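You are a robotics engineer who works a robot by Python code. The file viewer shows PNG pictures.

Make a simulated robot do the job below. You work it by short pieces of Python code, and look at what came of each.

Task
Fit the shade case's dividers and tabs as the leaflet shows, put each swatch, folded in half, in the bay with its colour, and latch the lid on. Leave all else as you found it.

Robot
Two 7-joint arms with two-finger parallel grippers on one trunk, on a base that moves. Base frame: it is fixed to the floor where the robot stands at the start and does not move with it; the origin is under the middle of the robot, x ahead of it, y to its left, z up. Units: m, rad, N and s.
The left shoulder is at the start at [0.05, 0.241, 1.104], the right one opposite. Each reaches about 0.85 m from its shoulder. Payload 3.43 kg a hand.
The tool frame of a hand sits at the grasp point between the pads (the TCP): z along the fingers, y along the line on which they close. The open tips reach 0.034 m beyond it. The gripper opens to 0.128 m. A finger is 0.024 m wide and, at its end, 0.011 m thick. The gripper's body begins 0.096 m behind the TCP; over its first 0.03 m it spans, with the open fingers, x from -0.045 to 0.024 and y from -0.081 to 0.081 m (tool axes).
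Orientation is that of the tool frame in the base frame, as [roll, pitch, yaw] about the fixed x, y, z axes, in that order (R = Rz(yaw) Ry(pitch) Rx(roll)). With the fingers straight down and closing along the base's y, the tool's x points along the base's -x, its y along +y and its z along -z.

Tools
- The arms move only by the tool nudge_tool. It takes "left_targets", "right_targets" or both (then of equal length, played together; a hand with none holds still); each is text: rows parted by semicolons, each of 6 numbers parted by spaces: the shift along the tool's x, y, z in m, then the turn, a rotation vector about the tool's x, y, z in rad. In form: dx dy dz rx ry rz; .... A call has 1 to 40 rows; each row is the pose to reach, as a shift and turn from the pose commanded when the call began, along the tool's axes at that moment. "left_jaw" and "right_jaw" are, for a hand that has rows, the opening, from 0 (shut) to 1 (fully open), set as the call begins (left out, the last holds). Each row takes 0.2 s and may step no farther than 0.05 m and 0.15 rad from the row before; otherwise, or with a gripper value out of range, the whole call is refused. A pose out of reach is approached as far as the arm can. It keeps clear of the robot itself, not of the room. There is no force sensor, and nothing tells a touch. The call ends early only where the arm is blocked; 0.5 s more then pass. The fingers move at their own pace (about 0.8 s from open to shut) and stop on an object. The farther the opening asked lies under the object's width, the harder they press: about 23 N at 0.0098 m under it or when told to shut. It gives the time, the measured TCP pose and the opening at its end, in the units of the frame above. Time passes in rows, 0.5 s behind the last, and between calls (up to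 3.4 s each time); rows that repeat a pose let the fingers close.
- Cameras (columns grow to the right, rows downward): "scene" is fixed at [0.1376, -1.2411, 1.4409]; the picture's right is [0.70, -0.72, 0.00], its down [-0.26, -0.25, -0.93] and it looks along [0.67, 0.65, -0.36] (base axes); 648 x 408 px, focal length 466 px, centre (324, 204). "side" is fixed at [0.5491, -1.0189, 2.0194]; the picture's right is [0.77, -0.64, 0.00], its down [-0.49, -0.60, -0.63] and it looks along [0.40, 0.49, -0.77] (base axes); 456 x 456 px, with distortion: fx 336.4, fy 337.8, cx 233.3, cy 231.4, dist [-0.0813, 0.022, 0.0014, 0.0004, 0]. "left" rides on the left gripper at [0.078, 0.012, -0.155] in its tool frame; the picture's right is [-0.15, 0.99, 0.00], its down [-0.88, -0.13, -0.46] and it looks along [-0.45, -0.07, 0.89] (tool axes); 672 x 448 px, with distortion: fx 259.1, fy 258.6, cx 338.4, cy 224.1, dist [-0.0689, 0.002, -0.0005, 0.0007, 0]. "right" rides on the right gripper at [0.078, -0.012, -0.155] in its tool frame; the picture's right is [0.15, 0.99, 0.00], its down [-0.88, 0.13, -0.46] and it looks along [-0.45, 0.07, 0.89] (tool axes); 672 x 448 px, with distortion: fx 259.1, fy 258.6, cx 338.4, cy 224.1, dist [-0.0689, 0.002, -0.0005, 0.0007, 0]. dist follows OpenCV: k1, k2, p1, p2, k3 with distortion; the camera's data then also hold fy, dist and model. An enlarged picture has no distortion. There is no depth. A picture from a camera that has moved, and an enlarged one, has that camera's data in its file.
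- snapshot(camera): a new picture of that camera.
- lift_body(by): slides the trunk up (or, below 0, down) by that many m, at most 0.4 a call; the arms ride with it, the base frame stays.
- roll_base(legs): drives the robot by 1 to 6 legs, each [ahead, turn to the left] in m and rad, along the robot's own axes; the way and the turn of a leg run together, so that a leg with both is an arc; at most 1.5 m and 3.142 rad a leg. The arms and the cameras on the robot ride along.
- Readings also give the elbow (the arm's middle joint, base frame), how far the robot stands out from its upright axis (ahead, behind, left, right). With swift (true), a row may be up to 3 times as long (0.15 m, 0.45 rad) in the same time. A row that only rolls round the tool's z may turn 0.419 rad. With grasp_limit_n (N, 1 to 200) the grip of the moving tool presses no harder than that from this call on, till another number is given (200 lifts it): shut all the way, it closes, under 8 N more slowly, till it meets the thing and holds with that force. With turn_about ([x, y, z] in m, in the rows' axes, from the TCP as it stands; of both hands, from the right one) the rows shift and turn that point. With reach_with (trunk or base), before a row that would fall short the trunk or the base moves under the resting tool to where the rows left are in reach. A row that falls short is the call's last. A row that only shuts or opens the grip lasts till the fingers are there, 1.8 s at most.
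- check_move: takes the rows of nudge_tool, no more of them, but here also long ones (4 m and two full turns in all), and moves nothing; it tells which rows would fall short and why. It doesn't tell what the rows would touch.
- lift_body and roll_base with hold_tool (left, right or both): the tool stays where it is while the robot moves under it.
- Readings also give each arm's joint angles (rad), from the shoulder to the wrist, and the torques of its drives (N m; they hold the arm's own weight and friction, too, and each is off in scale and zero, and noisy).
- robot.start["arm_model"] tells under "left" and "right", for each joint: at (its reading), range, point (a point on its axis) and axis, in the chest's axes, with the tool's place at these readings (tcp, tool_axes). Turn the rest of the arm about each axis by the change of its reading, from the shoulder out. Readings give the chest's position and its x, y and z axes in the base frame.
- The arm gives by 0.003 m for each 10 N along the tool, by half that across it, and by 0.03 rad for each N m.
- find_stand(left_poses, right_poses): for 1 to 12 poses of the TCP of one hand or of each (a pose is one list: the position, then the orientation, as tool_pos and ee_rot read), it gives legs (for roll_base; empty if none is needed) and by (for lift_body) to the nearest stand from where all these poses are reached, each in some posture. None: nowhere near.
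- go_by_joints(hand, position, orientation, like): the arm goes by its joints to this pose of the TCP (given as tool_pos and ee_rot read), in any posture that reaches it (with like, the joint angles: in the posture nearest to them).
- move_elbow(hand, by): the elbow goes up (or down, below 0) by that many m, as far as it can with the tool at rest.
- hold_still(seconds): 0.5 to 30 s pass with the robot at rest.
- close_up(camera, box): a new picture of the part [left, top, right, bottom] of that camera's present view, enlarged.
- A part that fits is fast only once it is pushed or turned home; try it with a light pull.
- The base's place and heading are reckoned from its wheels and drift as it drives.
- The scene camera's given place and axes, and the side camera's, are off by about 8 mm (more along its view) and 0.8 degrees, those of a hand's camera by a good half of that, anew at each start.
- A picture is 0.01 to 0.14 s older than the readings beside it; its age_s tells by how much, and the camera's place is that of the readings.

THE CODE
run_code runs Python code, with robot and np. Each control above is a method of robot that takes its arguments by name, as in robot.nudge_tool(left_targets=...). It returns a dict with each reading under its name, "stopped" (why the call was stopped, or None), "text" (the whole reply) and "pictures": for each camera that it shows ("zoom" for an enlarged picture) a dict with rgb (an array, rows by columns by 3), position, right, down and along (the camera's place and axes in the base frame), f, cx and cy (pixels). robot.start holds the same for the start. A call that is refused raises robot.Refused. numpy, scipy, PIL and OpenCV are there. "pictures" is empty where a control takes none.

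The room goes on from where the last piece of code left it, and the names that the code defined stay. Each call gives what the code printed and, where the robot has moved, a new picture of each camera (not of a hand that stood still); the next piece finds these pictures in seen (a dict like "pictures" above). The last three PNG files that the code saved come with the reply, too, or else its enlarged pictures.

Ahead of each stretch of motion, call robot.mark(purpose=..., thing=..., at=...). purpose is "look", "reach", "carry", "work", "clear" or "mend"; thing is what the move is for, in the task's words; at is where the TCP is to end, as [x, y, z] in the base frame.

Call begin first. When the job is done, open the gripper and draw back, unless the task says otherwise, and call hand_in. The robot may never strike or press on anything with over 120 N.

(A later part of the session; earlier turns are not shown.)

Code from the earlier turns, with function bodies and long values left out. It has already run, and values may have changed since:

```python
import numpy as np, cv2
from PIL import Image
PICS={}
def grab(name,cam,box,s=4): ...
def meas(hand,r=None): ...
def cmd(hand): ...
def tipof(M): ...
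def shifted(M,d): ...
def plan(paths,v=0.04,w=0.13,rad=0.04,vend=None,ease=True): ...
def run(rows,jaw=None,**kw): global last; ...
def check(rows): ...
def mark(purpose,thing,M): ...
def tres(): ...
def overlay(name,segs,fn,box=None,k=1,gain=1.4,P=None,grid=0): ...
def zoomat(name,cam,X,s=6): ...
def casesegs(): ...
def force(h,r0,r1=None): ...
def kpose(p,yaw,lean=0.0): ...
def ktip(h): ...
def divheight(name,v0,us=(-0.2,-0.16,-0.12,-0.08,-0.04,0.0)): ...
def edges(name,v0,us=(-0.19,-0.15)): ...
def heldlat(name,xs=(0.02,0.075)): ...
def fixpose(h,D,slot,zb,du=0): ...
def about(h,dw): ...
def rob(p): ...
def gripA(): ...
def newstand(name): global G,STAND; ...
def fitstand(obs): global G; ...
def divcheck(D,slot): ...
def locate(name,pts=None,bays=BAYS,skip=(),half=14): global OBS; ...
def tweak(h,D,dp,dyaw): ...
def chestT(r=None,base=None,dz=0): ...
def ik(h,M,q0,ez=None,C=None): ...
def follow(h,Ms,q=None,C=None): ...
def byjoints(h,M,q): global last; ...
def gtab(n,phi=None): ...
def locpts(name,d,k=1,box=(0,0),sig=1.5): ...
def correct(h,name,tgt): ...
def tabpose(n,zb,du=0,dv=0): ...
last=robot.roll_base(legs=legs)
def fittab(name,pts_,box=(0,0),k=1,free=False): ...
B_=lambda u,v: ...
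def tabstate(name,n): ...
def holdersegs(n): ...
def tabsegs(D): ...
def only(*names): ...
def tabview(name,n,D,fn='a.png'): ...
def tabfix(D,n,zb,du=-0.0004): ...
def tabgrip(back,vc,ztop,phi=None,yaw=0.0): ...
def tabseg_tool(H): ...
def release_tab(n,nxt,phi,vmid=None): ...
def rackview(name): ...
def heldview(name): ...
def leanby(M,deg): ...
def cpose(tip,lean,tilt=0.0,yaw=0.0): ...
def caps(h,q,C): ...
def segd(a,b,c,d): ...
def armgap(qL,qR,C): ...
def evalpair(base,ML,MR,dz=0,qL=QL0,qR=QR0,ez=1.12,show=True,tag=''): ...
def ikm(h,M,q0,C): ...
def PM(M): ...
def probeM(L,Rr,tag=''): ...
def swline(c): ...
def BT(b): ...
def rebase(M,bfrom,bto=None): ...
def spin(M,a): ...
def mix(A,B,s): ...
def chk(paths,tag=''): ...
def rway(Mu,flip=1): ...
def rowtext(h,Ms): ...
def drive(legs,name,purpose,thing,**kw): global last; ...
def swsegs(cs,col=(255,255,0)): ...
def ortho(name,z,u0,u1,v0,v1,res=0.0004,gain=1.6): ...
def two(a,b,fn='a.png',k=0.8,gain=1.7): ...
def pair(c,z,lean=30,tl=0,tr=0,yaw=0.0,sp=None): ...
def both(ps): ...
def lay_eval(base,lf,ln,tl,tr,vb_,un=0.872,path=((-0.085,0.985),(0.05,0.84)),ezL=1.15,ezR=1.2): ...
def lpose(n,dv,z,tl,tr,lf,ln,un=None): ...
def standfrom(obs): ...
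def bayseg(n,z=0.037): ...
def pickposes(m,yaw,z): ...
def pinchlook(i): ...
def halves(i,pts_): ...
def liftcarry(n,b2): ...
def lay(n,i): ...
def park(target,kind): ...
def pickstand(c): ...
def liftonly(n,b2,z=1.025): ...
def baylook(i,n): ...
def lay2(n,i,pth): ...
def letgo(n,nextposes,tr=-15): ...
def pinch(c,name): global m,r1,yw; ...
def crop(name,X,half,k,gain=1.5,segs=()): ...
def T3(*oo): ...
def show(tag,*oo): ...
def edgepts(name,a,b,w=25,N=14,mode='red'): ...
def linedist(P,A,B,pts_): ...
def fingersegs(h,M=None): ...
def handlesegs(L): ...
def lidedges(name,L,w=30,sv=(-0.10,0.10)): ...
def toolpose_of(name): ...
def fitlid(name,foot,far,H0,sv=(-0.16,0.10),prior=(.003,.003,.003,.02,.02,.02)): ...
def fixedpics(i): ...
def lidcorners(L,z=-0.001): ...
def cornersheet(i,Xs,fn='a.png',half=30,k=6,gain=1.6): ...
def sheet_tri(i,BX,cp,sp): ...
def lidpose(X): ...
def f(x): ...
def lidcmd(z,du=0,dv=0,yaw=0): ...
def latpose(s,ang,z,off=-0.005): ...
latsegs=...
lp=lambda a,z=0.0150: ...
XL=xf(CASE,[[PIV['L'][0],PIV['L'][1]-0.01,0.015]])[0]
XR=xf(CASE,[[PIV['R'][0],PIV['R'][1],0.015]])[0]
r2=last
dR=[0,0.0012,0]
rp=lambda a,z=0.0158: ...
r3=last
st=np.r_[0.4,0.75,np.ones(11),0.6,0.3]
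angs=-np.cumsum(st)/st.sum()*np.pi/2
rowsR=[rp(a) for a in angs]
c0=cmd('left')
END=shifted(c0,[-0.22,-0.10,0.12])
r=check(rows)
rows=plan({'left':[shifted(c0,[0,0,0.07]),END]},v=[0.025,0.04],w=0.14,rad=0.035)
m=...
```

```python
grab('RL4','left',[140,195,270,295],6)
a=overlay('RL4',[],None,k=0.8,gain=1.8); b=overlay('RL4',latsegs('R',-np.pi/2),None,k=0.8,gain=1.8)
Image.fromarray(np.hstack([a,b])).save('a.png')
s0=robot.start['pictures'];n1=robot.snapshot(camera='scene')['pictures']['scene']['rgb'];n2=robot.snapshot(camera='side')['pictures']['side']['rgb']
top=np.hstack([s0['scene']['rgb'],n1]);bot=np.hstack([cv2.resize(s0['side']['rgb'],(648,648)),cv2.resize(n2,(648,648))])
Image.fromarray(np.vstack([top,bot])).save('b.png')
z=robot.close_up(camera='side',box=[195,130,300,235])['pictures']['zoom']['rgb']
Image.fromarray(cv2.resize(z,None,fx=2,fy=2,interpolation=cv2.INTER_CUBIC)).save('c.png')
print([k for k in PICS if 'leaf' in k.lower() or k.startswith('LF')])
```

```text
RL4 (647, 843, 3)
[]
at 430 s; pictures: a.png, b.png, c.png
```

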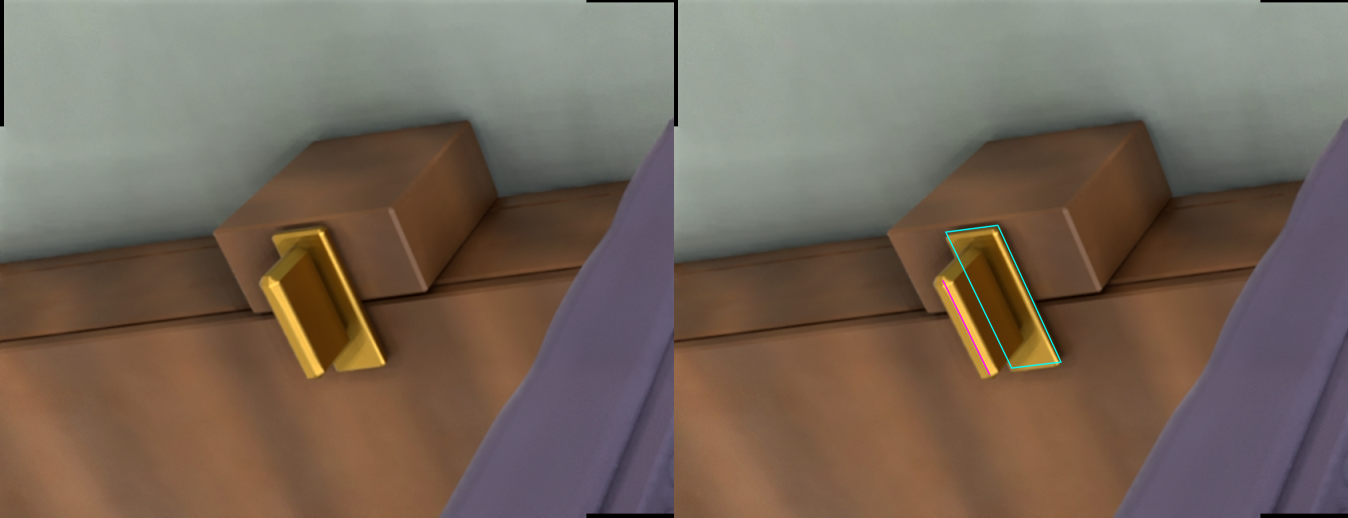

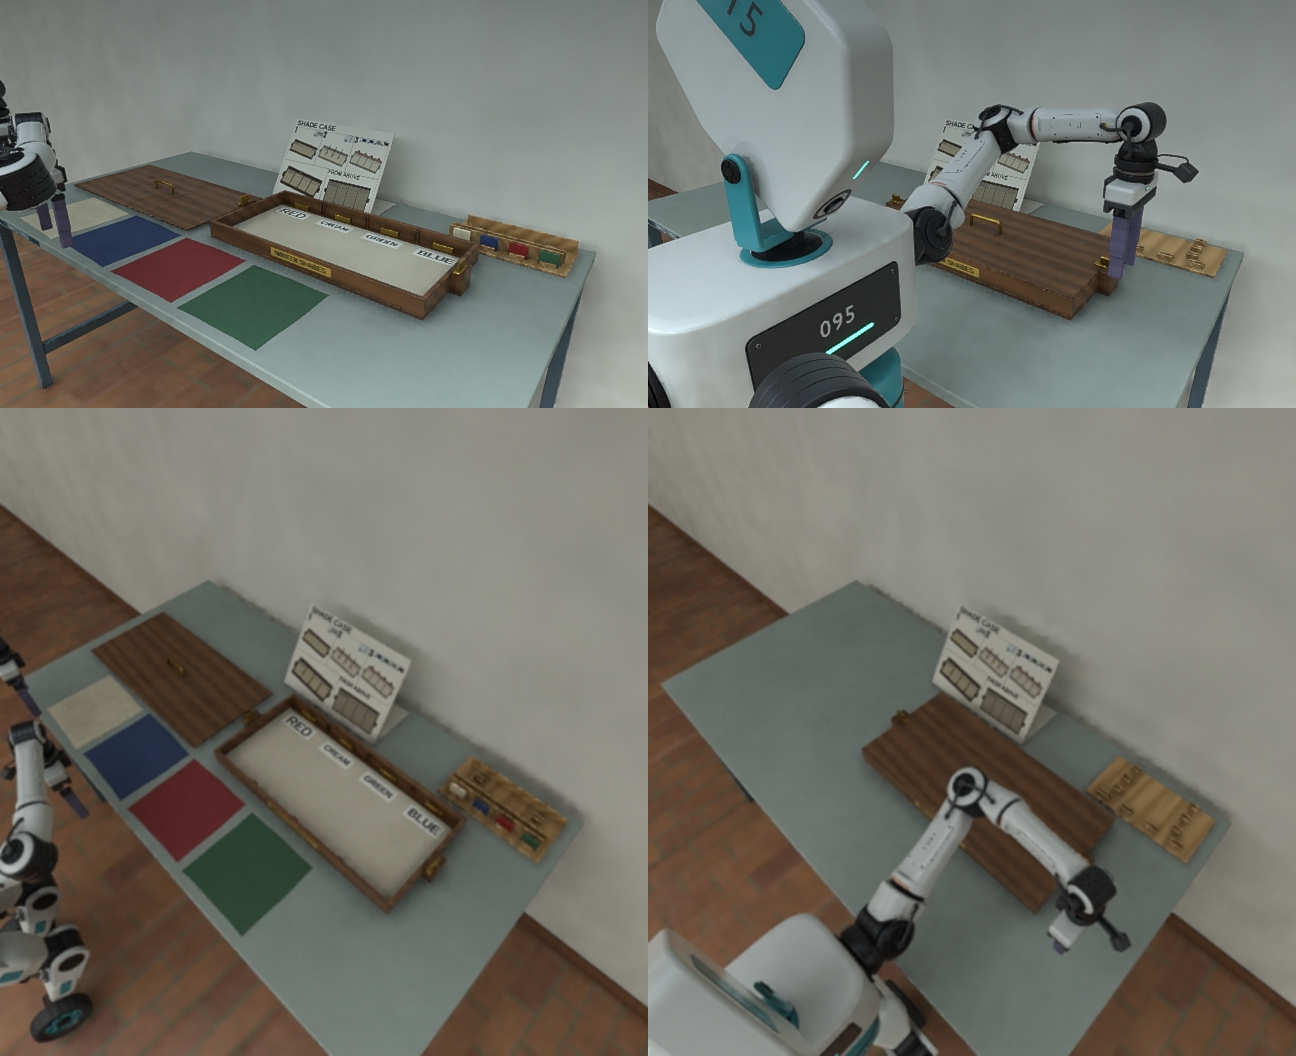

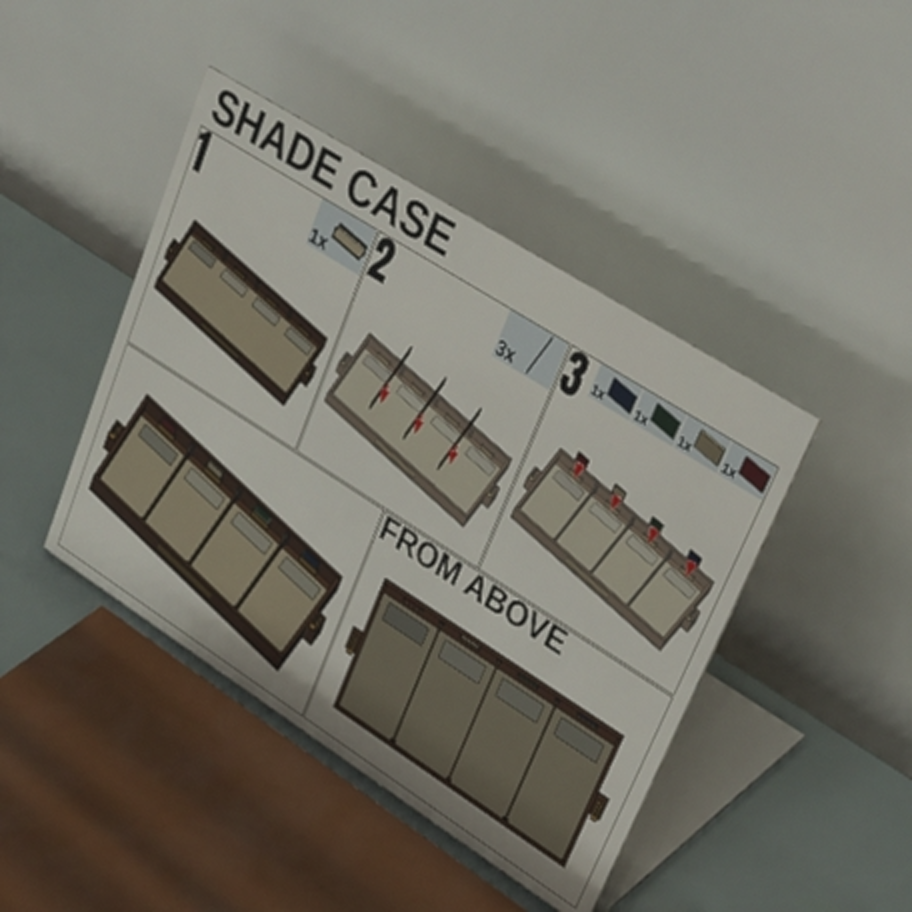

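Request:
hand_in()

```text
Handed in.
```

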